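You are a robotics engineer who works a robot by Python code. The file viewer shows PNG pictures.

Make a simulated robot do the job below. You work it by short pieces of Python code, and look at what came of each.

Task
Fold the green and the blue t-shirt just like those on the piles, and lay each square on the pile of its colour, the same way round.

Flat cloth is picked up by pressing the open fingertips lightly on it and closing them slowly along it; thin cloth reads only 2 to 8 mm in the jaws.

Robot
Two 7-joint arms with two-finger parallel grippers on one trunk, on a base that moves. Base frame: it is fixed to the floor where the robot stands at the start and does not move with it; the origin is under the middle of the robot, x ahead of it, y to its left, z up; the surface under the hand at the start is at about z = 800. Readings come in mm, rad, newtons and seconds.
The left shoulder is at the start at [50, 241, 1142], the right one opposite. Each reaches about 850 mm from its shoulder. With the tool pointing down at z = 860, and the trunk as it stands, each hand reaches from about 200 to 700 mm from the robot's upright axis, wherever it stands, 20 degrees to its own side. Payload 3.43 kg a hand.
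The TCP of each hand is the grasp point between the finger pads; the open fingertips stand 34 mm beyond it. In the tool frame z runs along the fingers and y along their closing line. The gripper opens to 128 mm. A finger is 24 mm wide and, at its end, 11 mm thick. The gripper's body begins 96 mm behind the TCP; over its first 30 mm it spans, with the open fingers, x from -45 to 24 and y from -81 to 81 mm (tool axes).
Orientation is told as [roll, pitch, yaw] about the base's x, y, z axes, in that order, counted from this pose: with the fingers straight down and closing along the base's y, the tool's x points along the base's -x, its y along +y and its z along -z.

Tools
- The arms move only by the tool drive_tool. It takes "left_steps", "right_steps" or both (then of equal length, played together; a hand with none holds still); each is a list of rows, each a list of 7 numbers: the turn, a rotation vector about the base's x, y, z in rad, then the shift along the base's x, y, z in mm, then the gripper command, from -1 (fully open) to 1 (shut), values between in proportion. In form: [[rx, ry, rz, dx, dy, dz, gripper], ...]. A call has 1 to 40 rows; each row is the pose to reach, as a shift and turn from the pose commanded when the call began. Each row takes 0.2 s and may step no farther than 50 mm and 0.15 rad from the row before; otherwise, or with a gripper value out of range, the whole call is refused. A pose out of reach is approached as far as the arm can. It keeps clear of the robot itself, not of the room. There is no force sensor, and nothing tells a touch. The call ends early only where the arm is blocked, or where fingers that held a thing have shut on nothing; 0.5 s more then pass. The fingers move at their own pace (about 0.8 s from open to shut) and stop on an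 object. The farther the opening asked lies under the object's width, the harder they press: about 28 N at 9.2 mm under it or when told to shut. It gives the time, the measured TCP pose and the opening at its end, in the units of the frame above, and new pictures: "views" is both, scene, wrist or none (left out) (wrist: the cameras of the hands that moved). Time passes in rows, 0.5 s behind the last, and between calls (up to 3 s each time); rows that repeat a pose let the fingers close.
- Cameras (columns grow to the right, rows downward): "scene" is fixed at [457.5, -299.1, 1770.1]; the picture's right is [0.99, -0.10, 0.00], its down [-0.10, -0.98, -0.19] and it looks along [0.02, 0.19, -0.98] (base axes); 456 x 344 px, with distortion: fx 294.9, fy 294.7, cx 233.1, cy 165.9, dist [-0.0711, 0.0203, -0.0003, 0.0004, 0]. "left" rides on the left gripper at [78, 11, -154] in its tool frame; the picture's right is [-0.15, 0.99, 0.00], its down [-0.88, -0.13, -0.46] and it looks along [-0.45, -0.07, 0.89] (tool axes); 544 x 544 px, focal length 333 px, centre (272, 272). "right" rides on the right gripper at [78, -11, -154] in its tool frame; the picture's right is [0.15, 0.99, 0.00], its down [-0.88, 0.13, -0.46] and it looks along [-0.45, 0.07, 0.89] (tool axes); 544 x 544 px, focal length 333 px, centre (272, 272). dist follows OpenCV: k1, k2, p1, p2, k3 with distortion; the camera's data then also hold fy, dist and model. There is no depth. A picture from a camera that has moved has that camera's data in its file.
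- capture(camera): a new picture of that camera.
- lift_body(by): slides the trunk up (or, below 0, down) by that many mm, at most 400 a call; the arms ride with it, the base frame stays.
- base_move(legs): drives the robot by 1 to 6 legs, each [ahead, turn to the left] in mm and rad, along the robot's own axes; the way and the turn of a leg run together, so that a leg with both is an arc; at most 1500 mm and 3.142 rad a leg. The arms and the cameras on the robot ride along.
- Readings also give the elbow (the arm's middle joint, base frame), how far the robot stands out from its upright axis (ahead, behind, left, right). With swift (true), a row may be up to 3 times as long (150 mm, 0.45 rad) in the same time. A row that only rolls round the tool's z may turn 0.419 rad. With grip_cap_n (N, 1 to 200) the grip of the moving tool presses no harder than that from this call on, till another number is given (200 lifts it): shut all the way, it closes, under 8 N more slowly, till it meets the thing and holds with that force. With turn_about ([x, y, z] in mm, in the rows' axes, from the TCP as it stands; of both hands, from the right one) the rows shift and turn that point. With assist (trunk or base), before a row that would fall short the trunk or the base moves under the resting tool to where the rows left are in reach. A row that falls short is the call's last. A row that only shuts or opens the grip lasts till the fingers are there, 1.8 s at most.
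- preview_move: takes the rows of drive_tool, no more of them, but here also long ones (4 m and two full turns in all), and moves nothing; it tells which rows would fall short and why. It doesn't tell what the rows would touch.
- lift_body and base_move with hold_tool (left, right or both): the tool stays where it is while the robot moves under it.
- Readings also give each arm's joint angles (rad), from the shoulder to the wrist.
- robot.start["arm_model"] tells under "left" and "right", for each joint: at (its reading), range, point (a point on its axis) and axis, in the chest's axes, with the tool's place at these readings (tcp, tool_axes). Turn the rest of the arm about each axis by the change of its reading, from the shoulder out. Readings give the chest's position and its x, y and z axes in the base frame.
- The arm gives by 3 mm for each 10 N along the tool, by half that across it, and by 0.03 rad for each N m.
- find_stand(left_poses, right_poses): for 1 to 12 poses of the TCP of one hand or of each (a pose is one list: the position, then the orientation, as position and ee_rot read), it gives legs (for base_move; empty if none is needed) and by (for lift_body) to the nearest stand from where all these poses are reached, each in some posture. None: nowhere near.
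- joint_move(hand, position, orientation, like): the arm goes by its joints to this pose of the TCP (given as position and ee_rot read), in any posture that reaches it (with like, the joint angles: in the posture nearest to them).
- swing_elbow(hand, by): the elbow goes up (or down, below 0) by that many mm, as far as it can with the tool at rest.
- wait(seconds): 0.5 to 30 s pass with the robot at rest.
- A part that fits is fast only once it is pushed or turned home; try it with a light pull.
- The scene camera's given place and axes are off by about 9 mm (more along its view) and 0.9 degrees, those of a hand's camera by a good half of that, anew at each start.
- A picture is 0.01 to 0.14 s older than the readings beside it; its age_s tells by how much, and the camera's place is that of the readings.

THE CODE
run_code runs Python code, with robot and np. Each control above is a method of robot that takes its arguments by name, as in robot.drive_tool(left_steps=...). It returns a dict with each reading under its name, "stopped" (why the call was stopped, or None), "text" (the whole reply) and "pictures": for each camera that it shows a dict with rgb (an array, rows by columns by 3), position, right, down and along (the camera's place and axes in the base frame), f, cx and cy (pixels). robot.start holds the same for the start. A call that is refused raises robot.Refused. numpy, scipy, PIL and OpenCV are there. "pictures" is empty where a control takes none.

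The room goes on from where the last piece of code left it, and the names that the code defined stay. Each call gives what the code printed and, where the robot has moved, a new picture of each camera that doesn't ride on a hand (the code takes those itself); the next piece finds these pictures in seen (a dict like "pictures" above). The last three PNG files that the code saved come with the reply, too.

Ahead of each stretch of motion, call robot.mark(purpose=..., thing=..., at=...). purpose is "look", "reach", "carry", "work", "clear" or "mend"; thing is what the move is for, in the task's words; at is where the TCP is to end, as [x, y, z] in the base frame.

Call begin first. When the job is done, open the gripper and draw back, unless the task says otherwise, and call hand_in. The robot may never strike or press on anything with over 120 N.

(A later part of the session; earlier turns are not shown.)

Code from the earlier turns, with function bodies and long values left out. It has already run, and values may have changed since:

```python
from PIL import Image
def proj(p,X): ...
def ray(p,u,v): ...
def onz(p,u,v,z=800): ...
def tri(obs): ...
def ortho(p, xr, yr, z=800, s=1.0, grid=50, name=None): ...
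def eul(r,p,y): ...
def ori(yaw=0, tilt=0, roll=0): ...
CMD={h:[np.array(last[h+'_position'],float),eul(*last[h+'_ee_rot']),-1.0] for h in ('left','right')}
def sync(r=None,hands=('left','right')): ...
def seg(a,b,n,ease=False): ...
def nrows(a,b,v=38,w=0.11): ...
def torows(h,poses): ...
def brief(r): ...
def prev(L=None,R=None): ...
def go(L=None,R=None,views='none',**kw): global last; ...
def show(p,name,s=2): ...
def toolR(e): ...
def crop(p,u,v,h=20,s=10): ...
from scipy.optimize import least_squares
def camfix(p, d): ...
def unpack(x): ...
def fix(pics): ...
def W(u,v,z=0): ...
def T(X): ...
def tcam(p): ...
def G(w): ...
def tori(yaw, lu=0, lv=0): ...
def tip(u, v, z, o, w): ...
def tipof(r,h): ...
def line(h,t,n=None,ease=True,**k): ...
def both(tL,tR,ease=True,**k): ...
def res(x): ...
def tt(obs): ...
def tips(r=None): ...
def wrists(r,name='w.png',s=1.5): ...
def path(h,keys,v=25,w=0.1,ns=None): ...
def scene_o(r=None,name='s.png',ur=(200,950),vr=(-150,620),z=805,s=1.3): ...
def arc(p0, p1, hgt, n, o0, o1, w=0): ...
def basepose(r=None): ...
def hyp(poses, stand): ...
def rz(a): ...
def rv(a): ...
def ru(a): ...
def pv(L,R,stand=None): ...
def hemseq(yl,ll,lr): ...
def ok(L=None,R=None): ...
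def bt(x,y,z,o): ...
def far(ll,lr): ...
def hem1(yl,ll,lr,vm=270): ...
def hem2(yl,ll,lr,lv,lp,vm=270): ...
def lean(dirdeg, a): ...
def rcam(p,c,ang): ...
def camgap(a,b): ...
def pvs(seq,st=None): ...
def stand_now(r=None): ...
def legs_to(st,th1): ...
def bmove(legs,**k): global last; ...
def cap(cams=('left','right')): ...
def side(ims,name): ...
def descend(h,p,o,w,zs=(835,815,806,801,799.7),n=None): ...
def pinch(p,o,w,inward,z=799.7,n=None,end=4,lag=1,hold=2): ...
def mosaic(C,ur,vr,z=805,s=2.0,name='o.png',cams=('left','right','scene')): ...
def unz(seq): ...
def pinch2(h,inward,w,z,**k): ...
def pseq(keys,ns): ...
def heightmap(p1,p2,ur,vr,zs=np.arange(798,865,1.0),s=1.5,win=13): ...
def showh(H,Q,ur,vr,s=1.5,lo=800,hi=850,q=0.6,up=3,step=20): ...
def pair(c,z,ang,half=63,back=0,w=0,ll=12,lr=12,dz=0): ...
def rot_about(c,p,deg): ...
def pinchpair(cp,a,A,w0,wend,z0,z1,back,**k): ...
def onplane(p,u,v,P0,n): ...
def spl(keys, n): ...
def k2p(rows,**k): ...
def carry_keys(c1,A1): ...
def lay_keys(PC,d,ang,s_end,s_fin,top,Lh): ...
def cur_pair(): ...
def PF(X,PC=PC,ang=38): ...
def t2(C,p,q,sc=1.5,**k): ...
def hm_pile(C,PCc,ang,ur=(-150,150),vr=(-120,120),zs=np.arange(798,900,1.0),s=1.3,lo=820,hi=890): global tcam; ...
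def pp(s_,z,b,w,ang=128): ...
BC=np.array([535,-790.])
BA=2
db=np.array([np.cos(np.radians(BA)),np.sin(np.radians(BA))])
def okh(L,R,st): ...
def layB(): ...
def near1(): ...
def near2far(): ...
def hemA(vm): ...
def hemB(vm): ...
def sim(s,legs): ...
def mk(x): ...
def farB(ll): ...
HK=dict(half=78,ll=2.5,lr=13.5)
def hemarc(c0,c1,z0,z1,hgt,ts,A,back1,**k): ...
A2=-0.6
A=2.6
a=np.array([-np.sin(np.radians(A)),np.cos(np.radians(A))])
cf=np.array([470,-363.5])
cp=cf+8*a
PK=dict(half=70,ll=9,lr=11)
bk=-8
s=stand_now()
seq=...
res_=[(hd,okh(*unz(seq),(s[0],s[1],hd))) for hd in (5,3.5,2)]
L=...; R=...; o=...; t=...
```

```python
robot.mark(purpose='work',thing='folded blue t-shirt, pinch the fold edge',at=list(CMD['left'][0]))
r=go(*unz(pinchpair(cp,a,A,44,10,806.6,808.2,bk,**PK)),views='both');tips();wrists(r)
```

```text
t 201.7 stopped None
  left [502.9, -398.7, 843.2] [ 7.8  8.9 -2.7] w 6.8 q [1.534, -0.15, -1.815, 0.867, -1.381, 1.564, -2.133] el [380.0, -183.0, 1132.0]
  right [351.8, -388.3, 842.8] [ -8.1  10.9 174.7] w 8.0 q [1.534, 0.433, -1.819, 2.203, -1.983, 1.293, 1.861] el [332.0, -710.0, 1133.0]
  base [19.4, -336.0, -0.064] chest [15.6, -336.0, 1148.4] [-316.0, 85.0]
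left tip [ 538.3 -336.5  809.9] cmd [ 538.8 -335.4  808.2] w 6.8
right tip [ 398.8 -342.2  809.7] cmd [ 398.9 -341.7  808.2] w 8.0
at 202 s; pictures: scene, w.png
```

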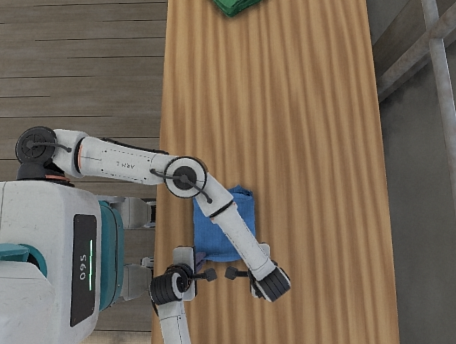

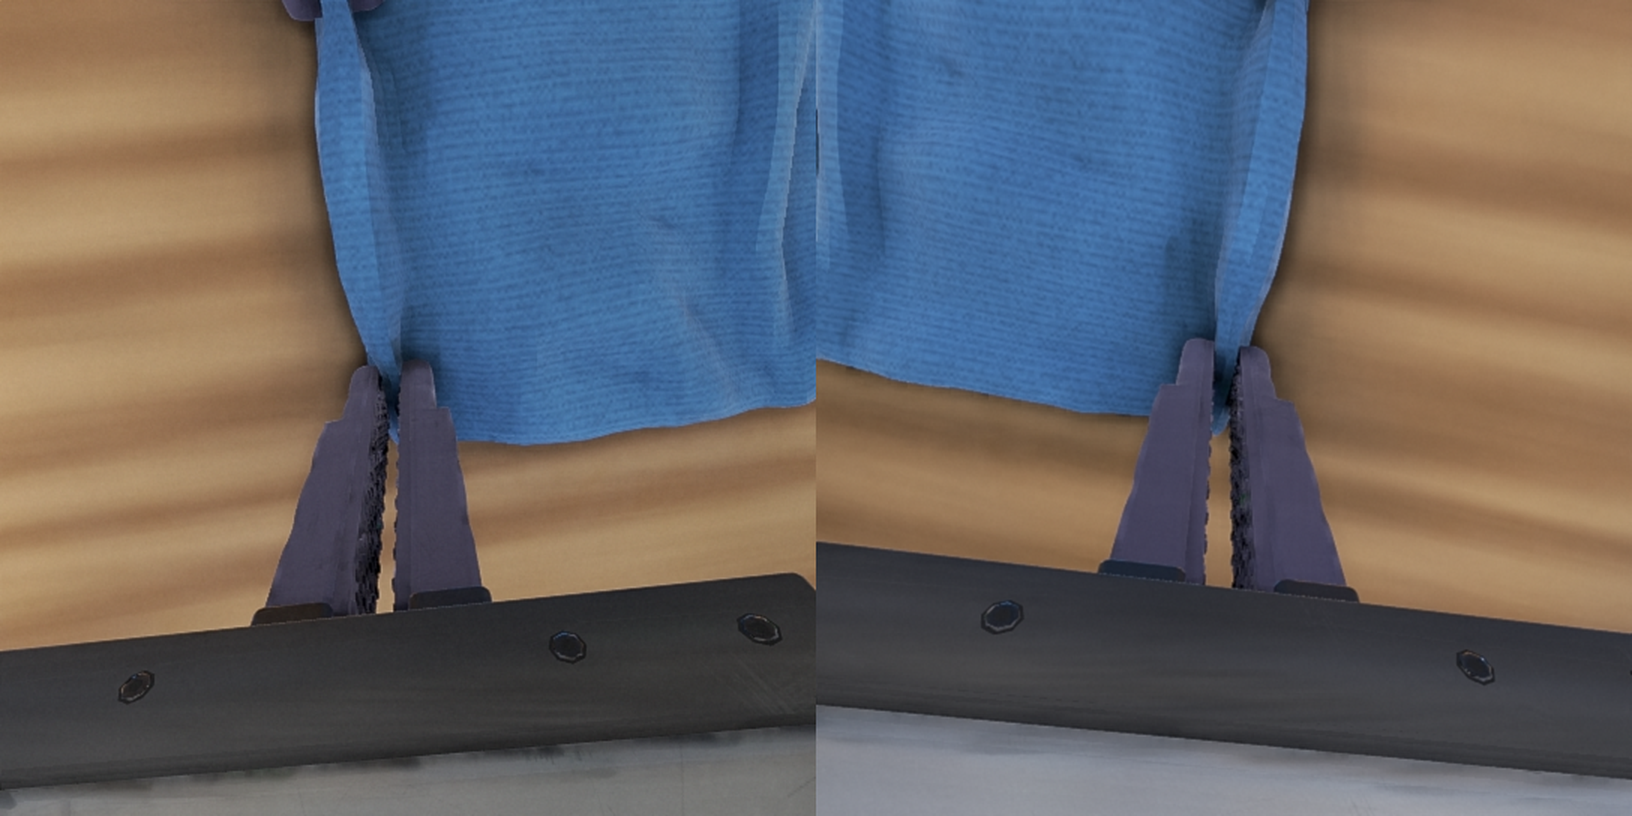

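```python
robot.mark(purpose='carry',thing='folded blue t-shirt, to the blue pile',at=list(pair(BC-95*db,856,92,back=48,**PK)[0][0]))
L,R=pseq([pair(cp+19*a,825,A,back=-10,**PK),pair(cp+50*a,905,A,back=-12,**PK),pair(cp+95*a,1005,A,back=-6,**PK),pair(cp+85*a,1095,A+10,back=0,**PK)],[2,4,5,4])
o,t=ok(L,R);print(t,min(camgap(x,y) for x,y in zip(L,R)))
if o:
    r=go(L,R,views='both');tips();wrists(r);C34=fix(r['pictures'])
    c1,A1,gap=cur_pair();s=stand_now()
    def ride(st):
        return rot_about(s[:2],c1[:2],st[2]-s[2])-s[:2]+np.array(st[:2]),A1+st[2]-s[2]
    def carryB(c,Aa): return [[*c,1095,Aa,0],[*((c+BC+165*db)/2),1098,(Aa+92)/2+10,14],[*(BC+165*db),1080,92,36]]
    for st in [(52,-505,-20),(50,-530,-17),(45,-550,-14),(50,-520,-23)]:
        S=k2p(spl(carryB(*ride(st)),10),**PK)+k2p(spl(lay_keys(BC,db,92,120,-95,837,222),16),**PK)+[pair(BC-140*db,873,92,back=37,**PK),pair(BC-110*db,990,92,back=12,**PK)]
        print(st,okh(*unz(S),st))
```

```text
every row is in reach 51.13147359934886
t 205.1 stopped None
  left [507.3, -311.7, 1129.3] [-0.2  9.   6.2] w 6.4 q [2.025, 0.173, -1.62, 1.019, -1.052, 1.899, -2.042] el [361.0, -83.0, 1279.0]
  right [356.9, -329.6, 1128.8] [  -0.1   10.9 -173.7] w 7.2 q [2.066, 0.162, -1.339, 1.763, -1.215, 1.742, 1.503] el [317.0, -628.0, 1296.0]
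  base [19.4, -336.0, -0.064] chest [16.1, -336.2, 1144.6] [-316.0, 85.0]
left tip [ 533.4 -255.1 1095.7] cmd [ 534.1 -255.3 1095. ] w 6.4
right tip [ 397.3 -286.7 1095.4] cmd [ 397.5 -285.9 1095. ] w 7.2
(52, -505, -20) ok
(50, -530, -17) ok
(45, -550, -14) ok
(50, -520, -23) ok
at 206 s; pictures: scene, w.png
```

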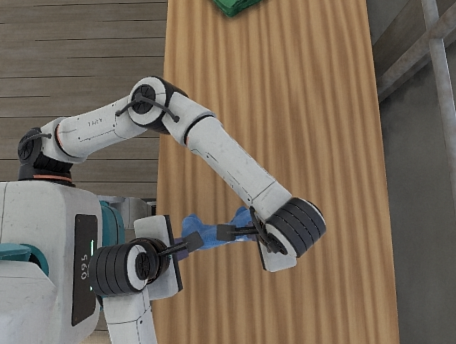

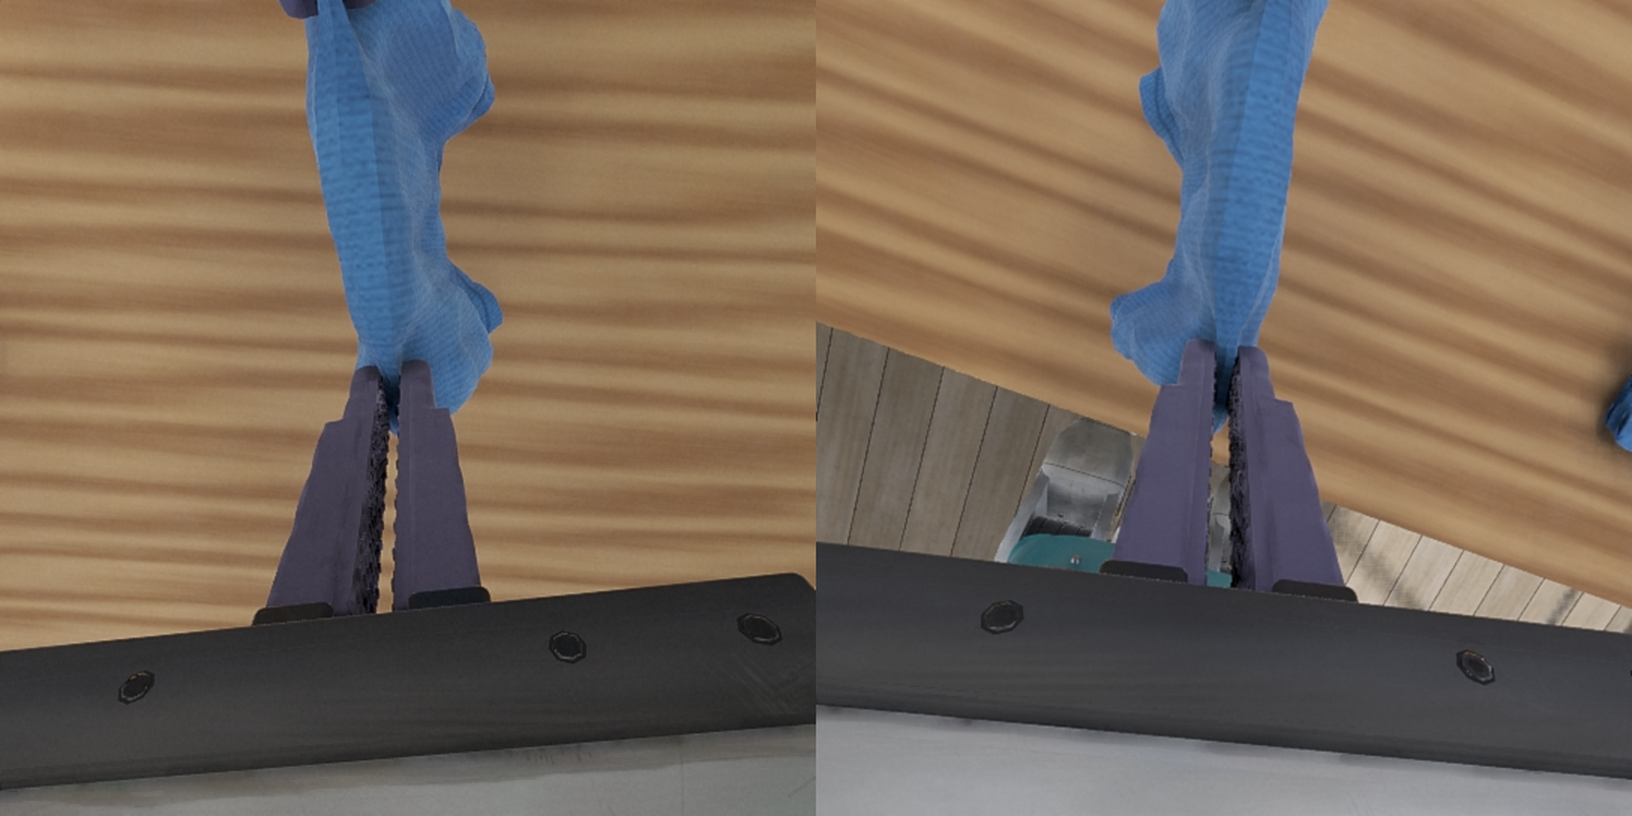

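```python
s=stand_now();tgt=np.array([44,-520,-20.])
def mk(x): return [[float(x[0]),float(np.radians(38-s[2]))],[0.,float(np.radians(-24-38))],[float(x[1]),float(np.radians(4))]]
x=least_squares(lambda x:(sim(s,mk(x))-tgt)[:2],[-250,250]).x;legs=mk(x);print(legs,[sim(s,legs[:i]).round() for i in range(1,4)])
r=bmove(legs);tips()
c1,A1,gap=cur_pair();print(c1,A1,gap)
C35=cap(('left','right'));wrists({'pictures':C35})
side([ortho(rcam(C35[k],BC,BA),(-170,170),(-140,140),z=833,s=2.2)[0] for k in ('left','right')],'o.png')
```

```text
[[-270.22887637820315, 0.6166776520195751], [0.0, -1.0821041362364843], [255.71198505785662, 0.06981317007977318]] [array([-193., -424.,   38.]), array([-193., -424.,  -24.]), array([  44., -520.,  -20.])]
t 212.7 stopped None
  left [449.8, -683.5, 1128.0] [ -0.1   9.  -16. ] w 6.4 q [2.023, 0.169, -1.618, 1.016, -1.056, 1.899, -2.042] el [400.0, -417.0, 1279.0]
  right [303.6, -641.7, 1127.7] [ -0.1  11.  164. ] w 6.8 q [2.065, 0.161, -1.34, 1.765, -1.218, 1.74, 1.504] el [154.0, -904.0, 1295.0]
  base [-13.3, -524.2, -0.455] chest [-14.7, -519.5, 1144.8] [-316.0, 85.0]
stand [  44.6 -522.5  -19.7]
left tip [ 517.2 -628.9 1094.4] cmd [ 517.2 -628.9 1094.4] w 6.4
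right tip [ 378.9 -605.3 1094.3] cmd [ 378.9 -605.3 1094.3] w 6.8
[ 448.078 -617.097 1094.372] -9.673325515879311 140.25408840938584
at 213 s; pictures: scene, w.png, o.png
```

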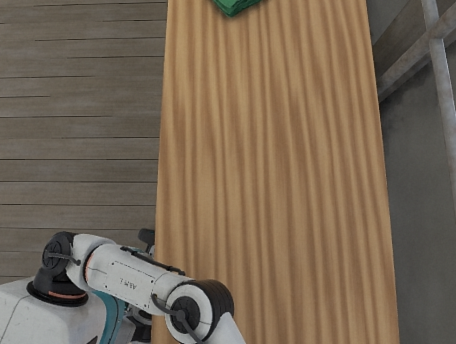

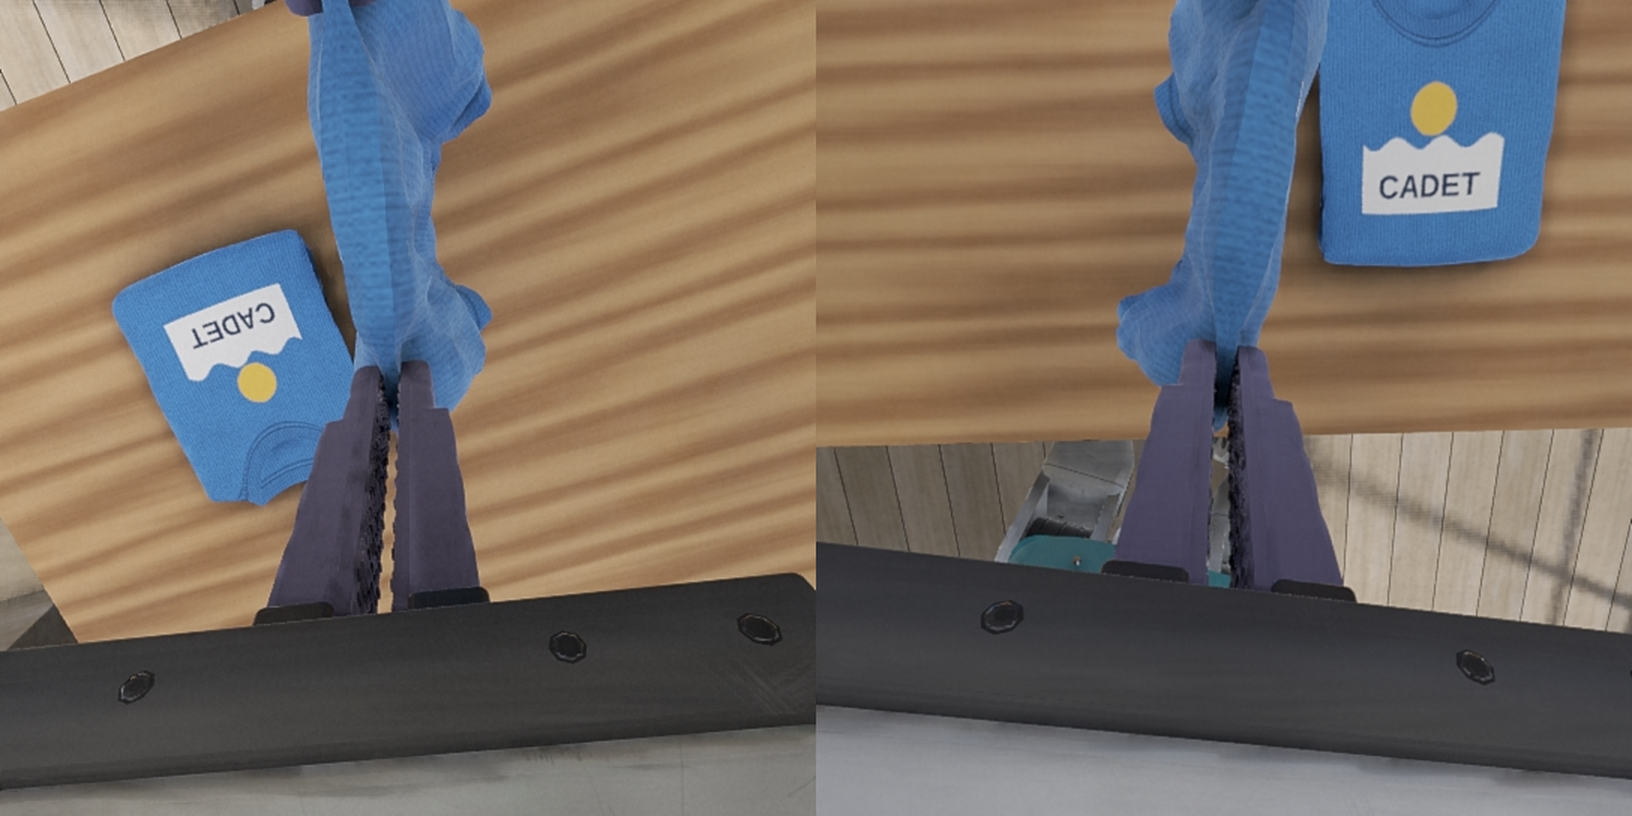

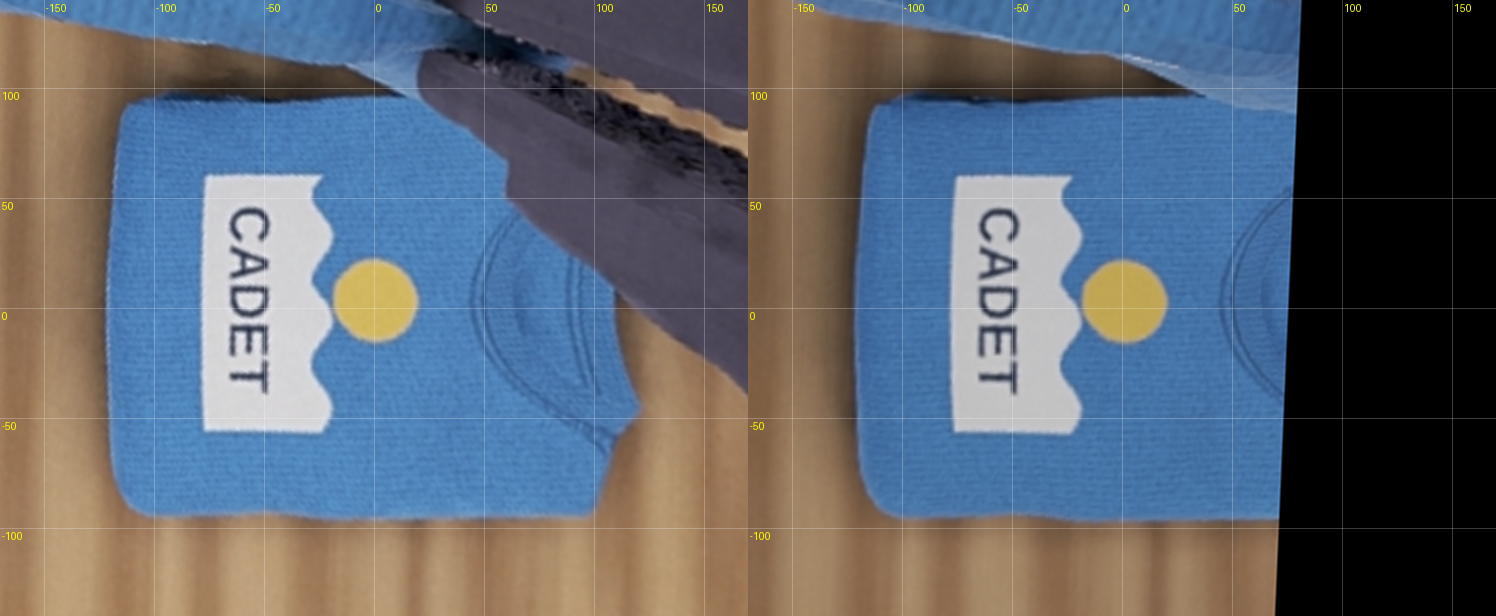

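```python
BC=np.array([535,-789.])
S1_=k2p(spl(carryB(c1[:2],A1),20),**PK);S2_=k2p(spl(lay_keys(BC,db,92,120,-96,835,222),16),**PK)
o,t=ok(*unz(S1_+S2_+[pair(BC-140*db,873,92,back=37,**PK),pair(BC-110*db,990,92,back=12,**PK)]));print(t)
if o:
    r=go(*unz(S1_),views='both');tips();wrists(r);C36=fix(r['pictures'])
```

```text
every row is in reach
t 218.7 stopped None
  left [594.8, -779.2, 1107.1] [-36.4   7.1  80.3] w 5.2 q [2.093, 0.066, -1.958, 1.087, -1.531, 1.227, -0.225] el [382.0, -442.0, 1293.0]
  right [584.3, -930.5, 1107.0] [ 36.4   8.8 -87.8] w 6.4 q [1.733, 0.297, -1.299, 0.778, -1.557, 1.267, -1.527] el [161.0, -953.0, 1199.0]
  base [-12.8, -524.5, -0.455] chest [-14.6, -519.6, 1144.9] [-316.0, 85.0]
left tip [ 697.1 -713.4 1079.9] cmd [ 697.5 -713.3 1080. ] w 5.2
right tip [ 702.7 -853.2 1080. ] cmd [ 702.3 -853.2 1080. ] w 6.4
at 219 s; pictures: scene, w.png
```

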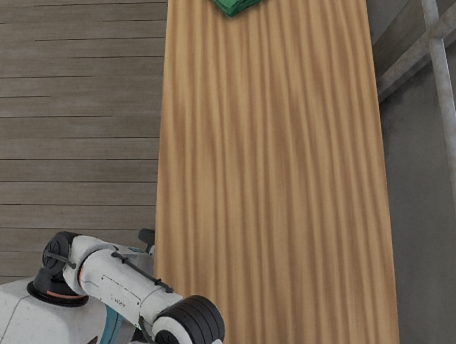

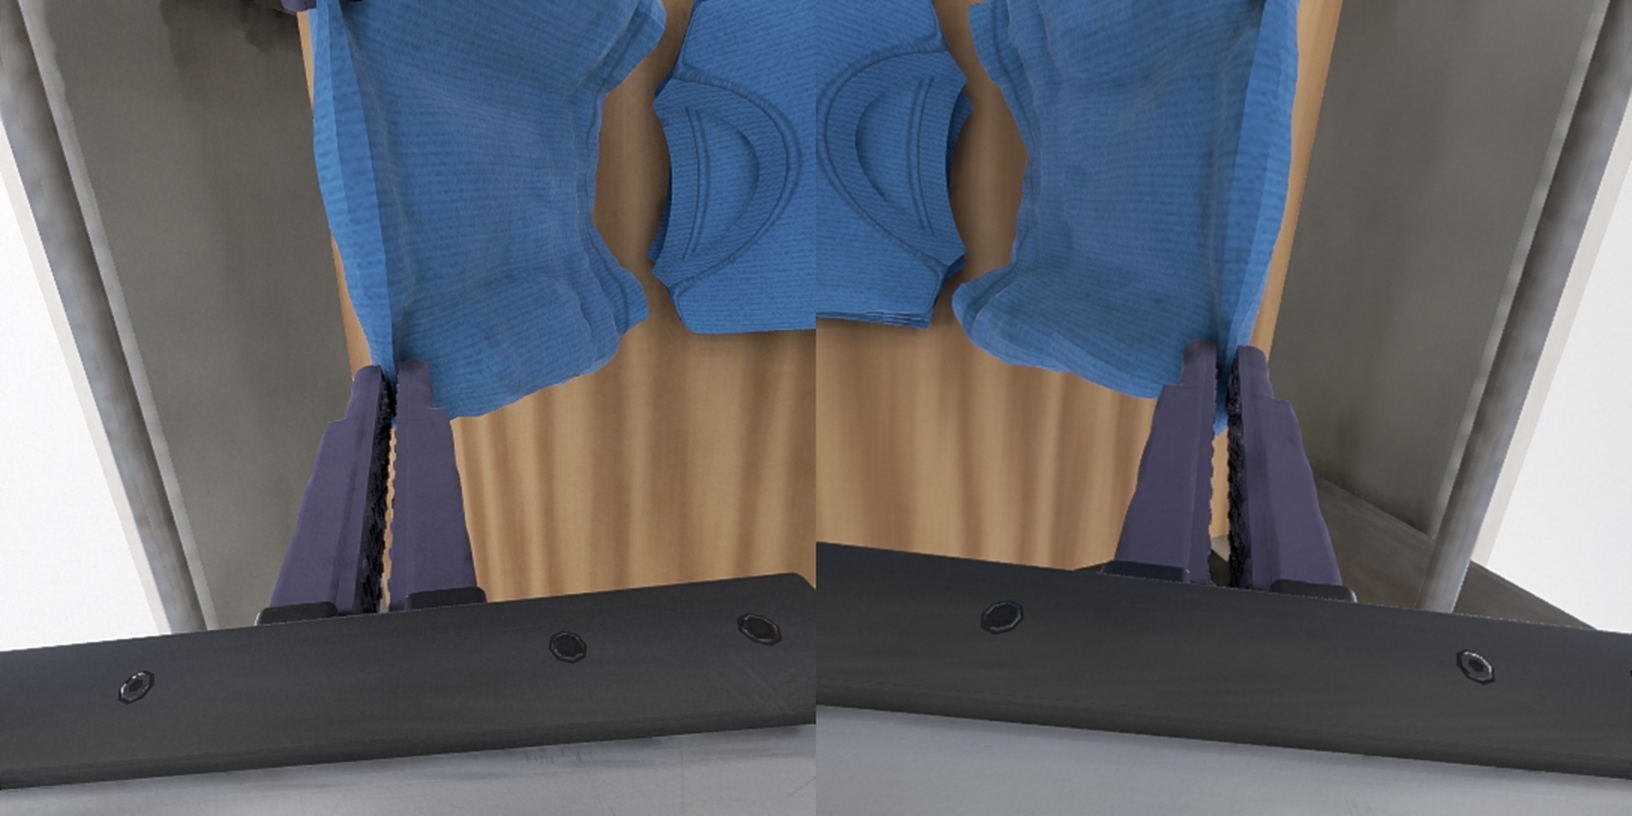

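```python
kb=dict(PC=BC,ang=BA)
print('hem left corner',t2(C36,(647,315),(972,8),**kb))
print('hem right corner',t2(C36,(664,15),(953,297),**kb))
print('pile tips',t2(C36,(653,272),(966,78),**kb),t2(C36,(654,103),(965,250),**kb))
Image.fromarray(np.hstack([crop(C36['left'],330,150,150,2.6.__floor__()+1),crop(C36['right'],200,150,150,3)])).save('z.png')
```

```text
hem left corner (array([114.3,  76.9, 891.4]), np.float64(1.1))
hem right corner (array([ 99.8, -69.2, 923.8]), np.float64(1.0))
pile tips (array([123.6,  56.8, 832.5]), np.float64(0.8)) (array([121.5, -47.7, 842.6]), np.float64(0.9))
at 219 s; pictures: z.png
```

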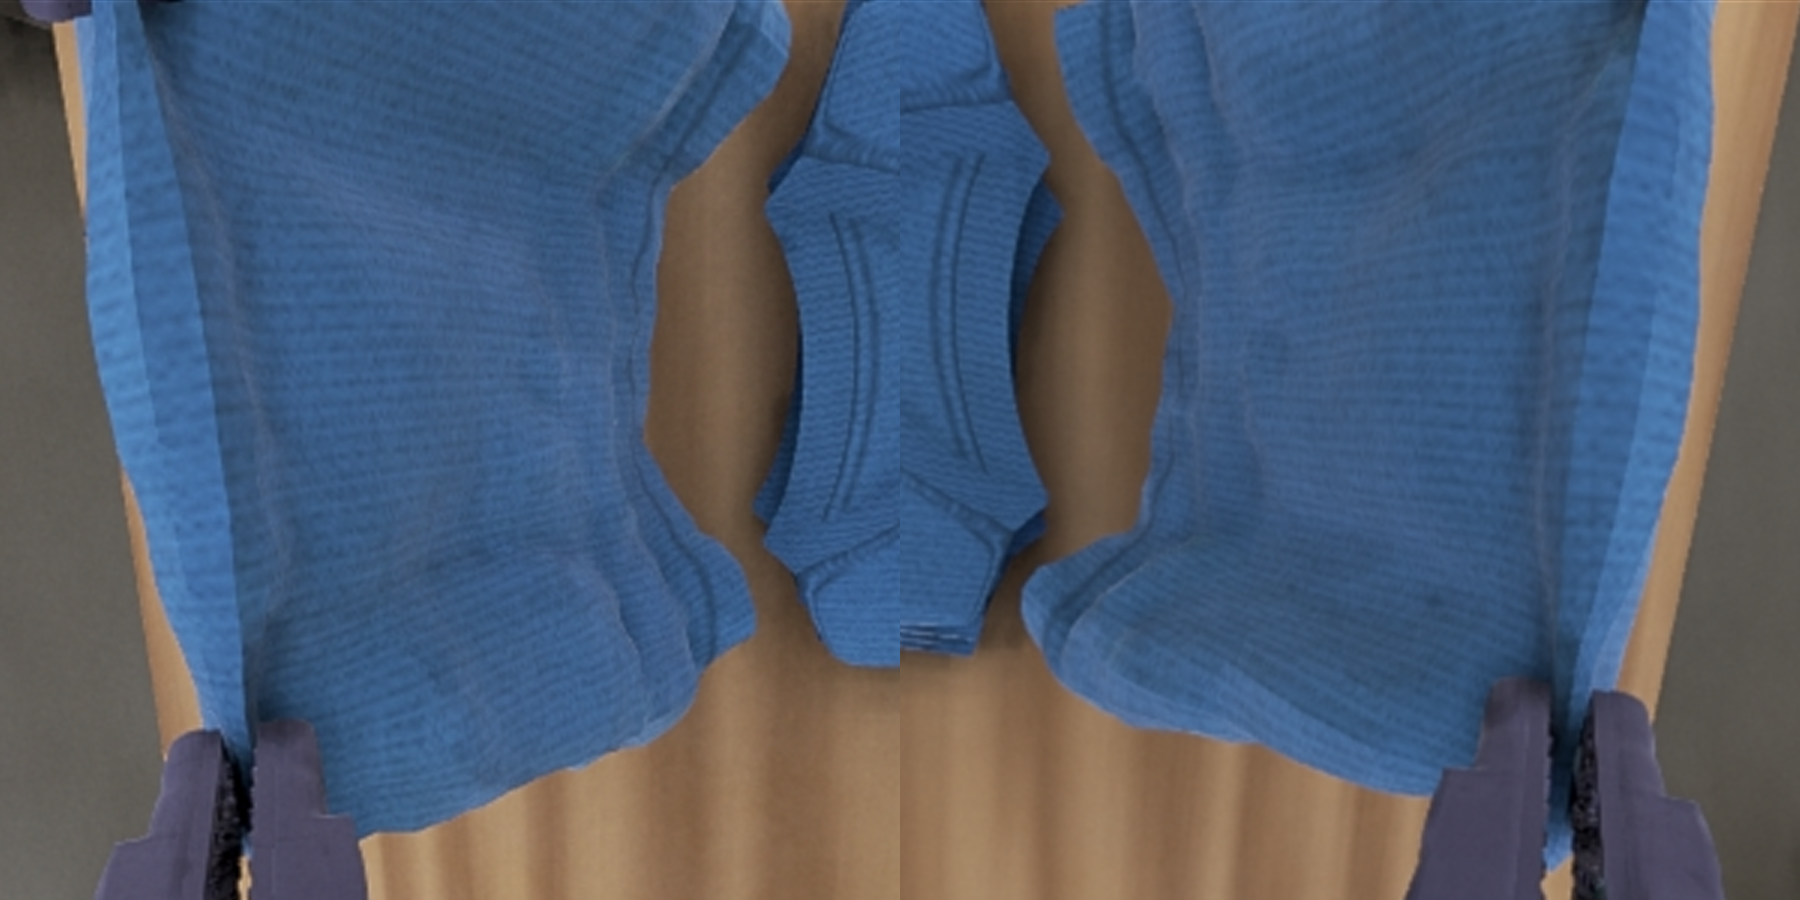

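```python
keys=[[*(BC+s_*db),z,92,b] for s_,z,b in [(165,1080,36),(175,1052,36),(171,1036,36),(120,1036,36),(61,1012,37),(15,978,39),(-49,915,44),(-96,855,48)]]
S2_=k2p(spl(keys,23),**PK)
print([PF((x[0][0]+x[1][0])/2-(x[0][1].apply([0,0,34])+x[1][1].apply([0,0,34]))/2,**kb)[[0,2]] for x in S2_])
o,t=ok(*unz(S2_));print(t)
if o:
    r=go(*unz(S2_[:14]),views='both');tips();wrists(r);C37=fix(r['pictures'])
```

```text
[array([ 171.1, 1070. ]), array([ 174.5, 1058.4]), array([ 174.1, 1043.8]), array([ 168.5, 1036. ]), array([ 154.1, 1036. ]), array([ 133.6, 1036. ]), array([ 114.4, 1035.7]), array([  96.2, 1030.6]), array([  78. , 1021.5]), array([  60.1, 1011.5]), array([  43. , 1000.6]), array([ 26.7, 987.8]), array([ 11.1, 974.7]), array([ -3.9, 961.3]), array([-18. , 947.7]), array([-31.3, 934.2]), array([-43.7, 921. ]), array([-54.9, 908.2]), array([-65.2, 896. ]), array([-74.4, 884.4]), array([-82.6, 873.6]), array([-89.8, 863.8]), array([-96., 855.])]
every row is in reach
t 222.8 stopped None
  left [424.7, -765.3, 987.5] [-40.5   6.8  79.7] w 5.2 q [2.173, -0.04, -2.059, 1.766, -1.761, 1.208, 0.585] el [357.0, -465.0, 1309.0]
  right [413.3, -916.7, 987.7] [ 40.8   8.2 -87.4] w 6.4 q [1.484, 0.99, -1.389, 1.904, -1.777, 0.99, -1.056] el [-16.0, -1063.0, 1129.0]
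  base [-12.8, -524.5, -0.455] chest [-14.4, -519.5, 1141.6] [-316.0, 85.0]
left tip [ 528.4 -718.4  961.8] cmd [ 528.7 -719.2  961.3] w 5.2
right tip [ 533.3 -858.4  962.2] cmd [ 533.6 -859.1  961.3] w 6.4
at 223 s; pictures: scene, w.png
```

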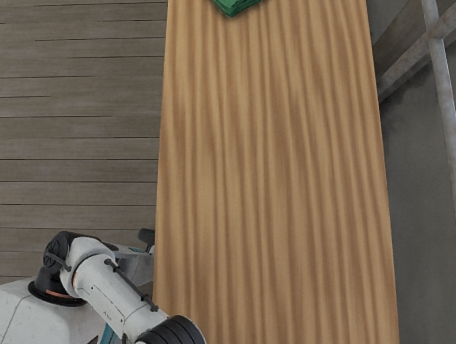

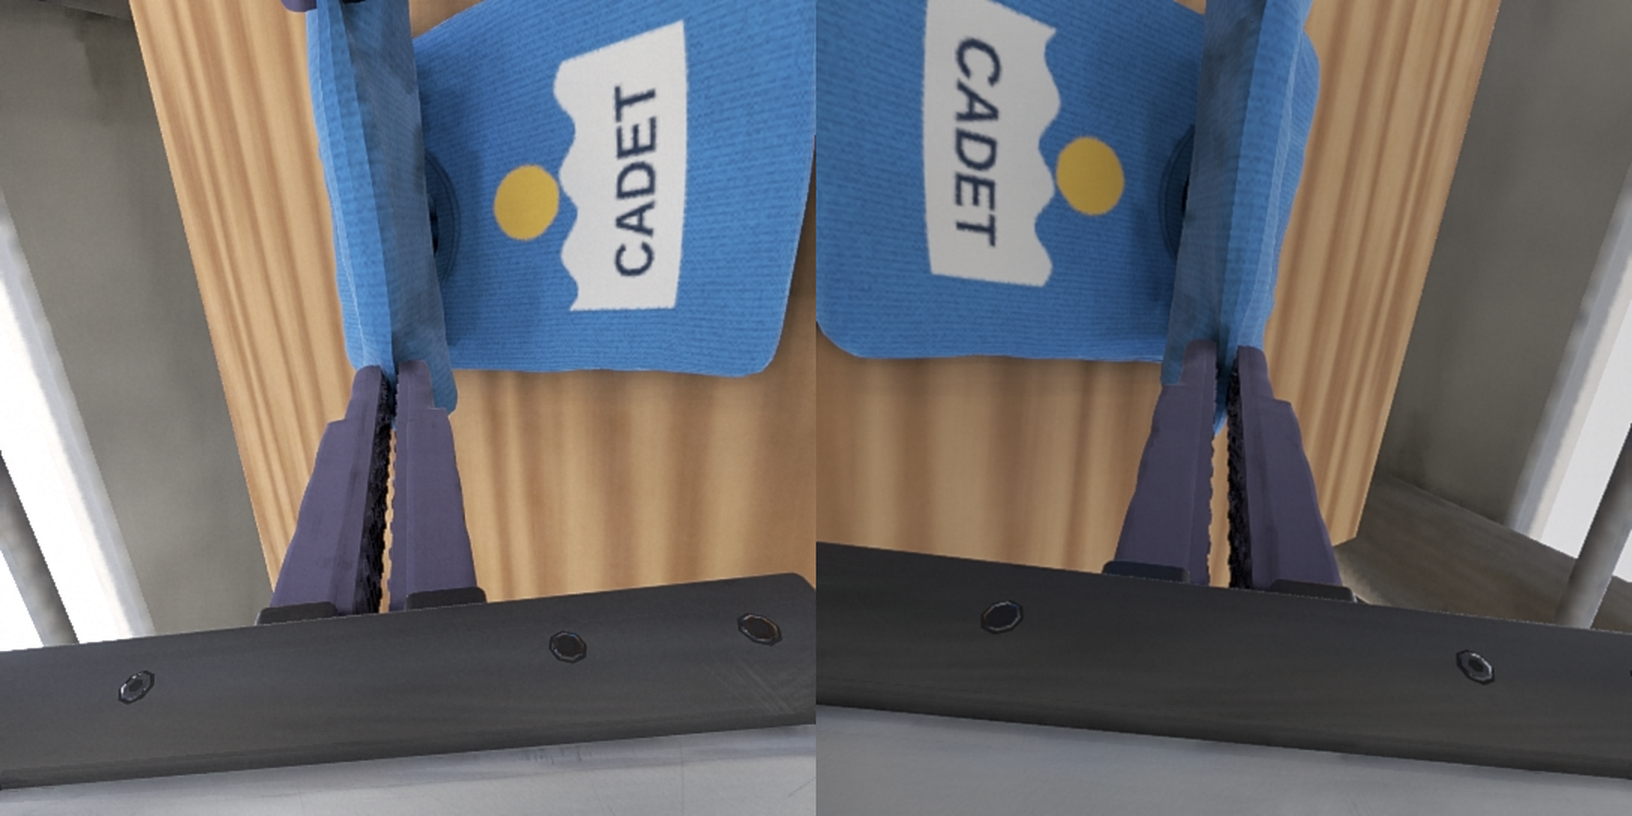

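```python
import inspect
print(len(S2_))
try: print(tips())
except Exception as e: print(e)
```

```text
23
left tip [ 528.4 -718.4  961.8] cmd [ 528.7 -719.2  961.3] w 5.2
right tip [ 533.3 -858.4  962.2] cmd [ 533.6 -859.1  961.3] w 6.4
None
at 223 s; pictures: none, as the robot has not moved
```

```python
L,R=unz(S2_[14:])
print(ok(L,R)[0])
for s in S2_[14:]:
    print([PF(h[0]-h[1].apply([0,0,34]),**kb) for h in s], s[0][2])
r=go(L,R,views='both'); tips(r); wrists(r); C=fix(r['pictures'])
```

```text
True
[array([-18. ,  70. , 947.7]), array([-18. , -70. , 947.7])] 1.0
[array([-31.3,  70. , 934.2]), array([-31.3, -70. , 934.2])] 1.0
[array([-43.7,  70. , 921. ]), array([-43.7, -70. , 921. ])] 1.0
[array([-54.9,  70. , 908.2]), array([-54.9, -70. , 908.2])] 1.0
[array([-65.2,  70. , 896. ]), array([-65.2, -70. , 896. ])] 1.0
[array([-74.4,  70. , 884.4]), array([-74.4, -70. , 884.4])] 1.0
[array([-82.6,  70. , 873.6]), array([-82.6, -70. , 873.6])] 1.0
[array([-89.8,  70. , 863.8]), array([-89.8, -70. , 863.8])] 1.0
[array([-96.,  70., 855.]), array([-96., -70., 855.])] 1.0
t 226.0 stopped None
  left [329.6, -759.1, 878.6] [-48.6   6.1  78.7] w 5.2 q [1.766, -0.274, -2.054, 1.845, -2.162, 1.604, 0.972] el [353.0, -542.0, 1193.0]
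  right [318.3, -910.4, 877.1] [ 48.6   7.2 -86. ] w 6.4 q [1.115, 1.311, -1.497, 2.22, -2.334, 0.565, -0.817] el [-123.0, -1062.0, 1103.0]
  base [-12.8, -524.5, -0.455] chest [-14.5, -519.6, 1145.4] [-316.0, 85.0]
left tip [ 436.5 -722.7  856.2] cmd [ 436.6 -722.4  855. ] w 5.2
right tip [ 441.4 -862.4  854.8] cmd [ 441.5 -862.3  855. ] w 6.4
at 226 s; pictures: scene, w.png
```

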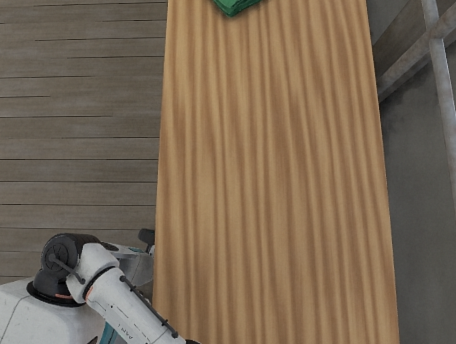

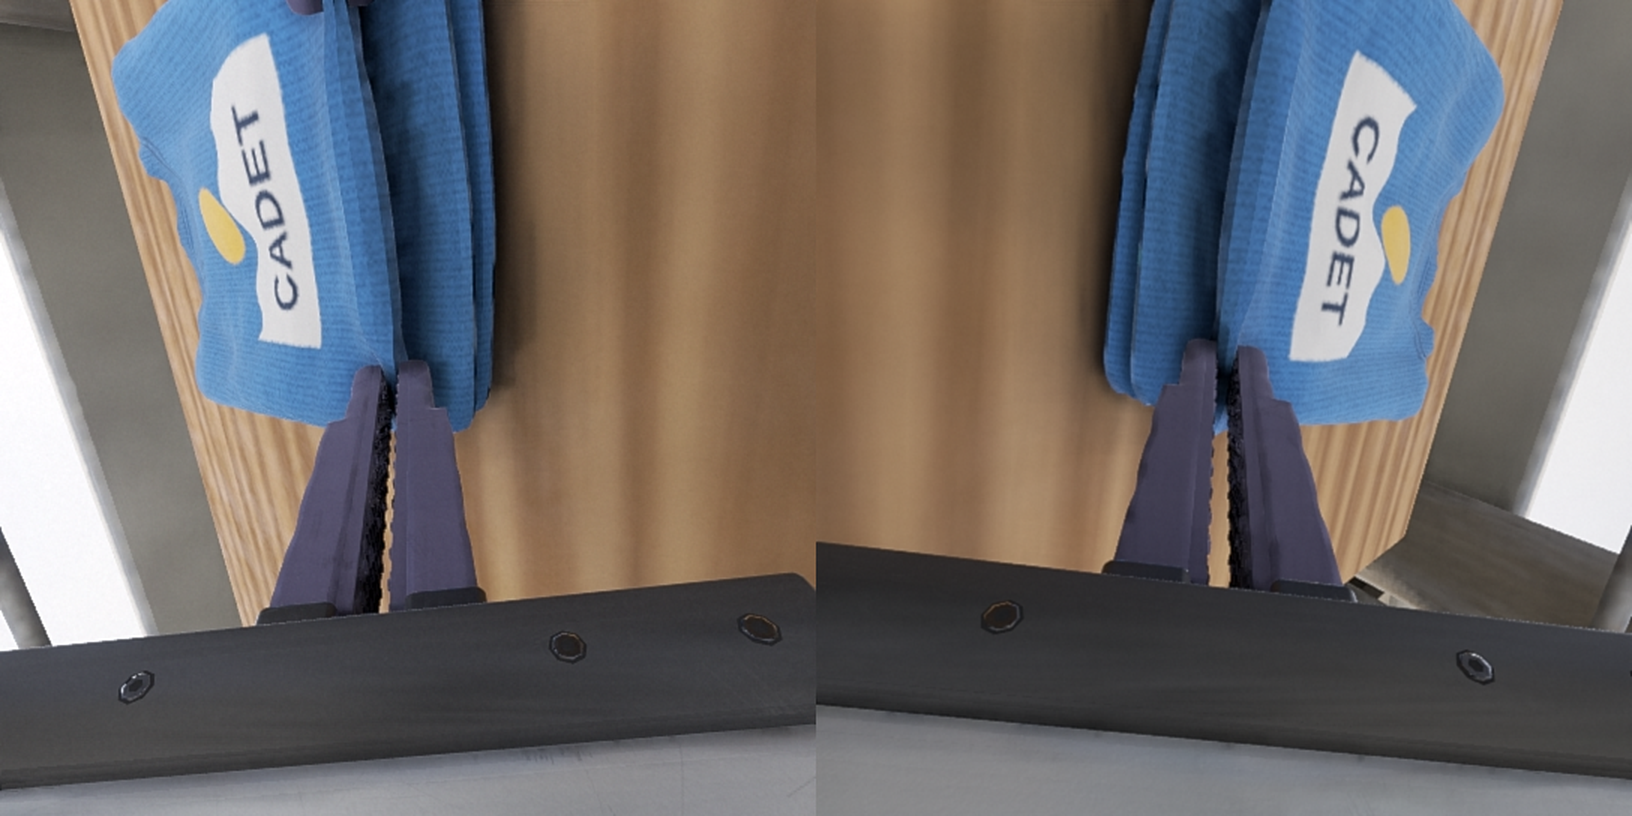

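```python
print('dot',t2(C,(222,226),(1395,245),**kb))
print('label corners',t2(C,(320,347),(1356,51),**kb),t2(C,(260,339),(1416,103),**kb),t2(C,(266,33),(1290,360),**kb),t2(C,(215,75),(1346,356),**kb))
side([ortho(rcam(C[k],BC,BA),(-170,170),(-140,140),z=858,s=2.2)[0] for k in ('left','right')],'o.png')
```

```text
dot (array([ 19.6,  -7.7, 863.9]), np.float64(0.5))
label corners (array([-52.3,  53.9, 861.1]), np.float64(0.6)) (array([ -5.6,  50.3, 868.4]), np.float64(0.0)) (array([-57.6, -66. , 861.3]), np.float64(0.6)) (array([-17.9, -64.3, 867.4]), np.float64(0.5))
at 226 s; pictures: o.png
```

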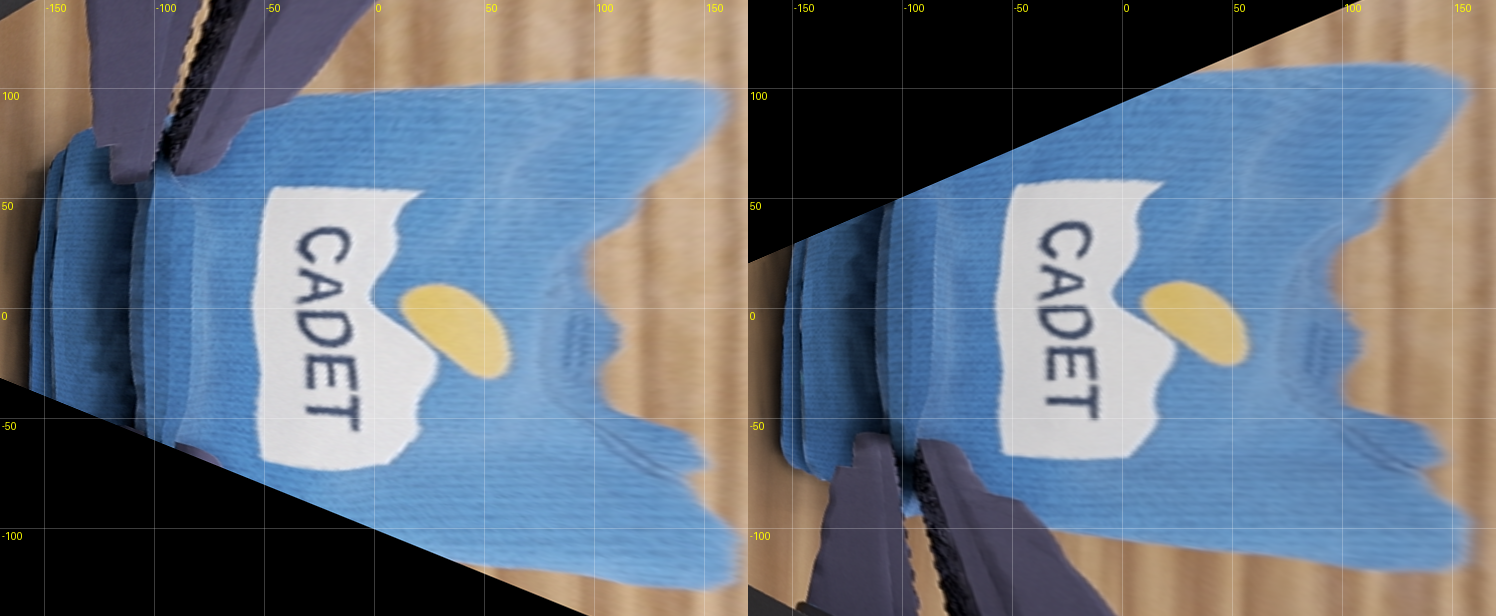

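```python
print('far +t',t2(C,(203,395),(1501,88),**kb))
print('far -t',t2(C,(113,62),(1425,410),**kb))
print('collar',t2(C,(141,160),(1433,345),**kb), t2(C,(176,240),(1440,245),**kb))
side([ortho(rcam(C[k],BC,BA),(-170,170),(-140,140),z=866,s=2.2)[0] for k in ('left','right')],'o.png')
side([ortho(rcam(C[k],BC,BA),(-170,170),(-140,140),z=825,s=2.2)[0] for k in ('left','right')],'o2.png')
im=np.hstack([C['left']['rgb'][:330,40:380],C['right']['rgb'][:330,160:500]])
Image.fromarray(im).resize((680*2+340,330*2+165),Image.LANCZOS).save('z.png')
```

```text
far +t (array([108.3,  93.6, 869.3]), np.float64(1.2))
far -t (array([ 74.3, -98.6, 882.4]), np.float64(3.2))
collar (array([129.5, -63.1, 863. ]), np.float64(0.3)) (array([ 33.3,  -4.2, 883.1]), np.float64(2.0))
at 226 s; pictures: o.png, o2.png, z.png
```

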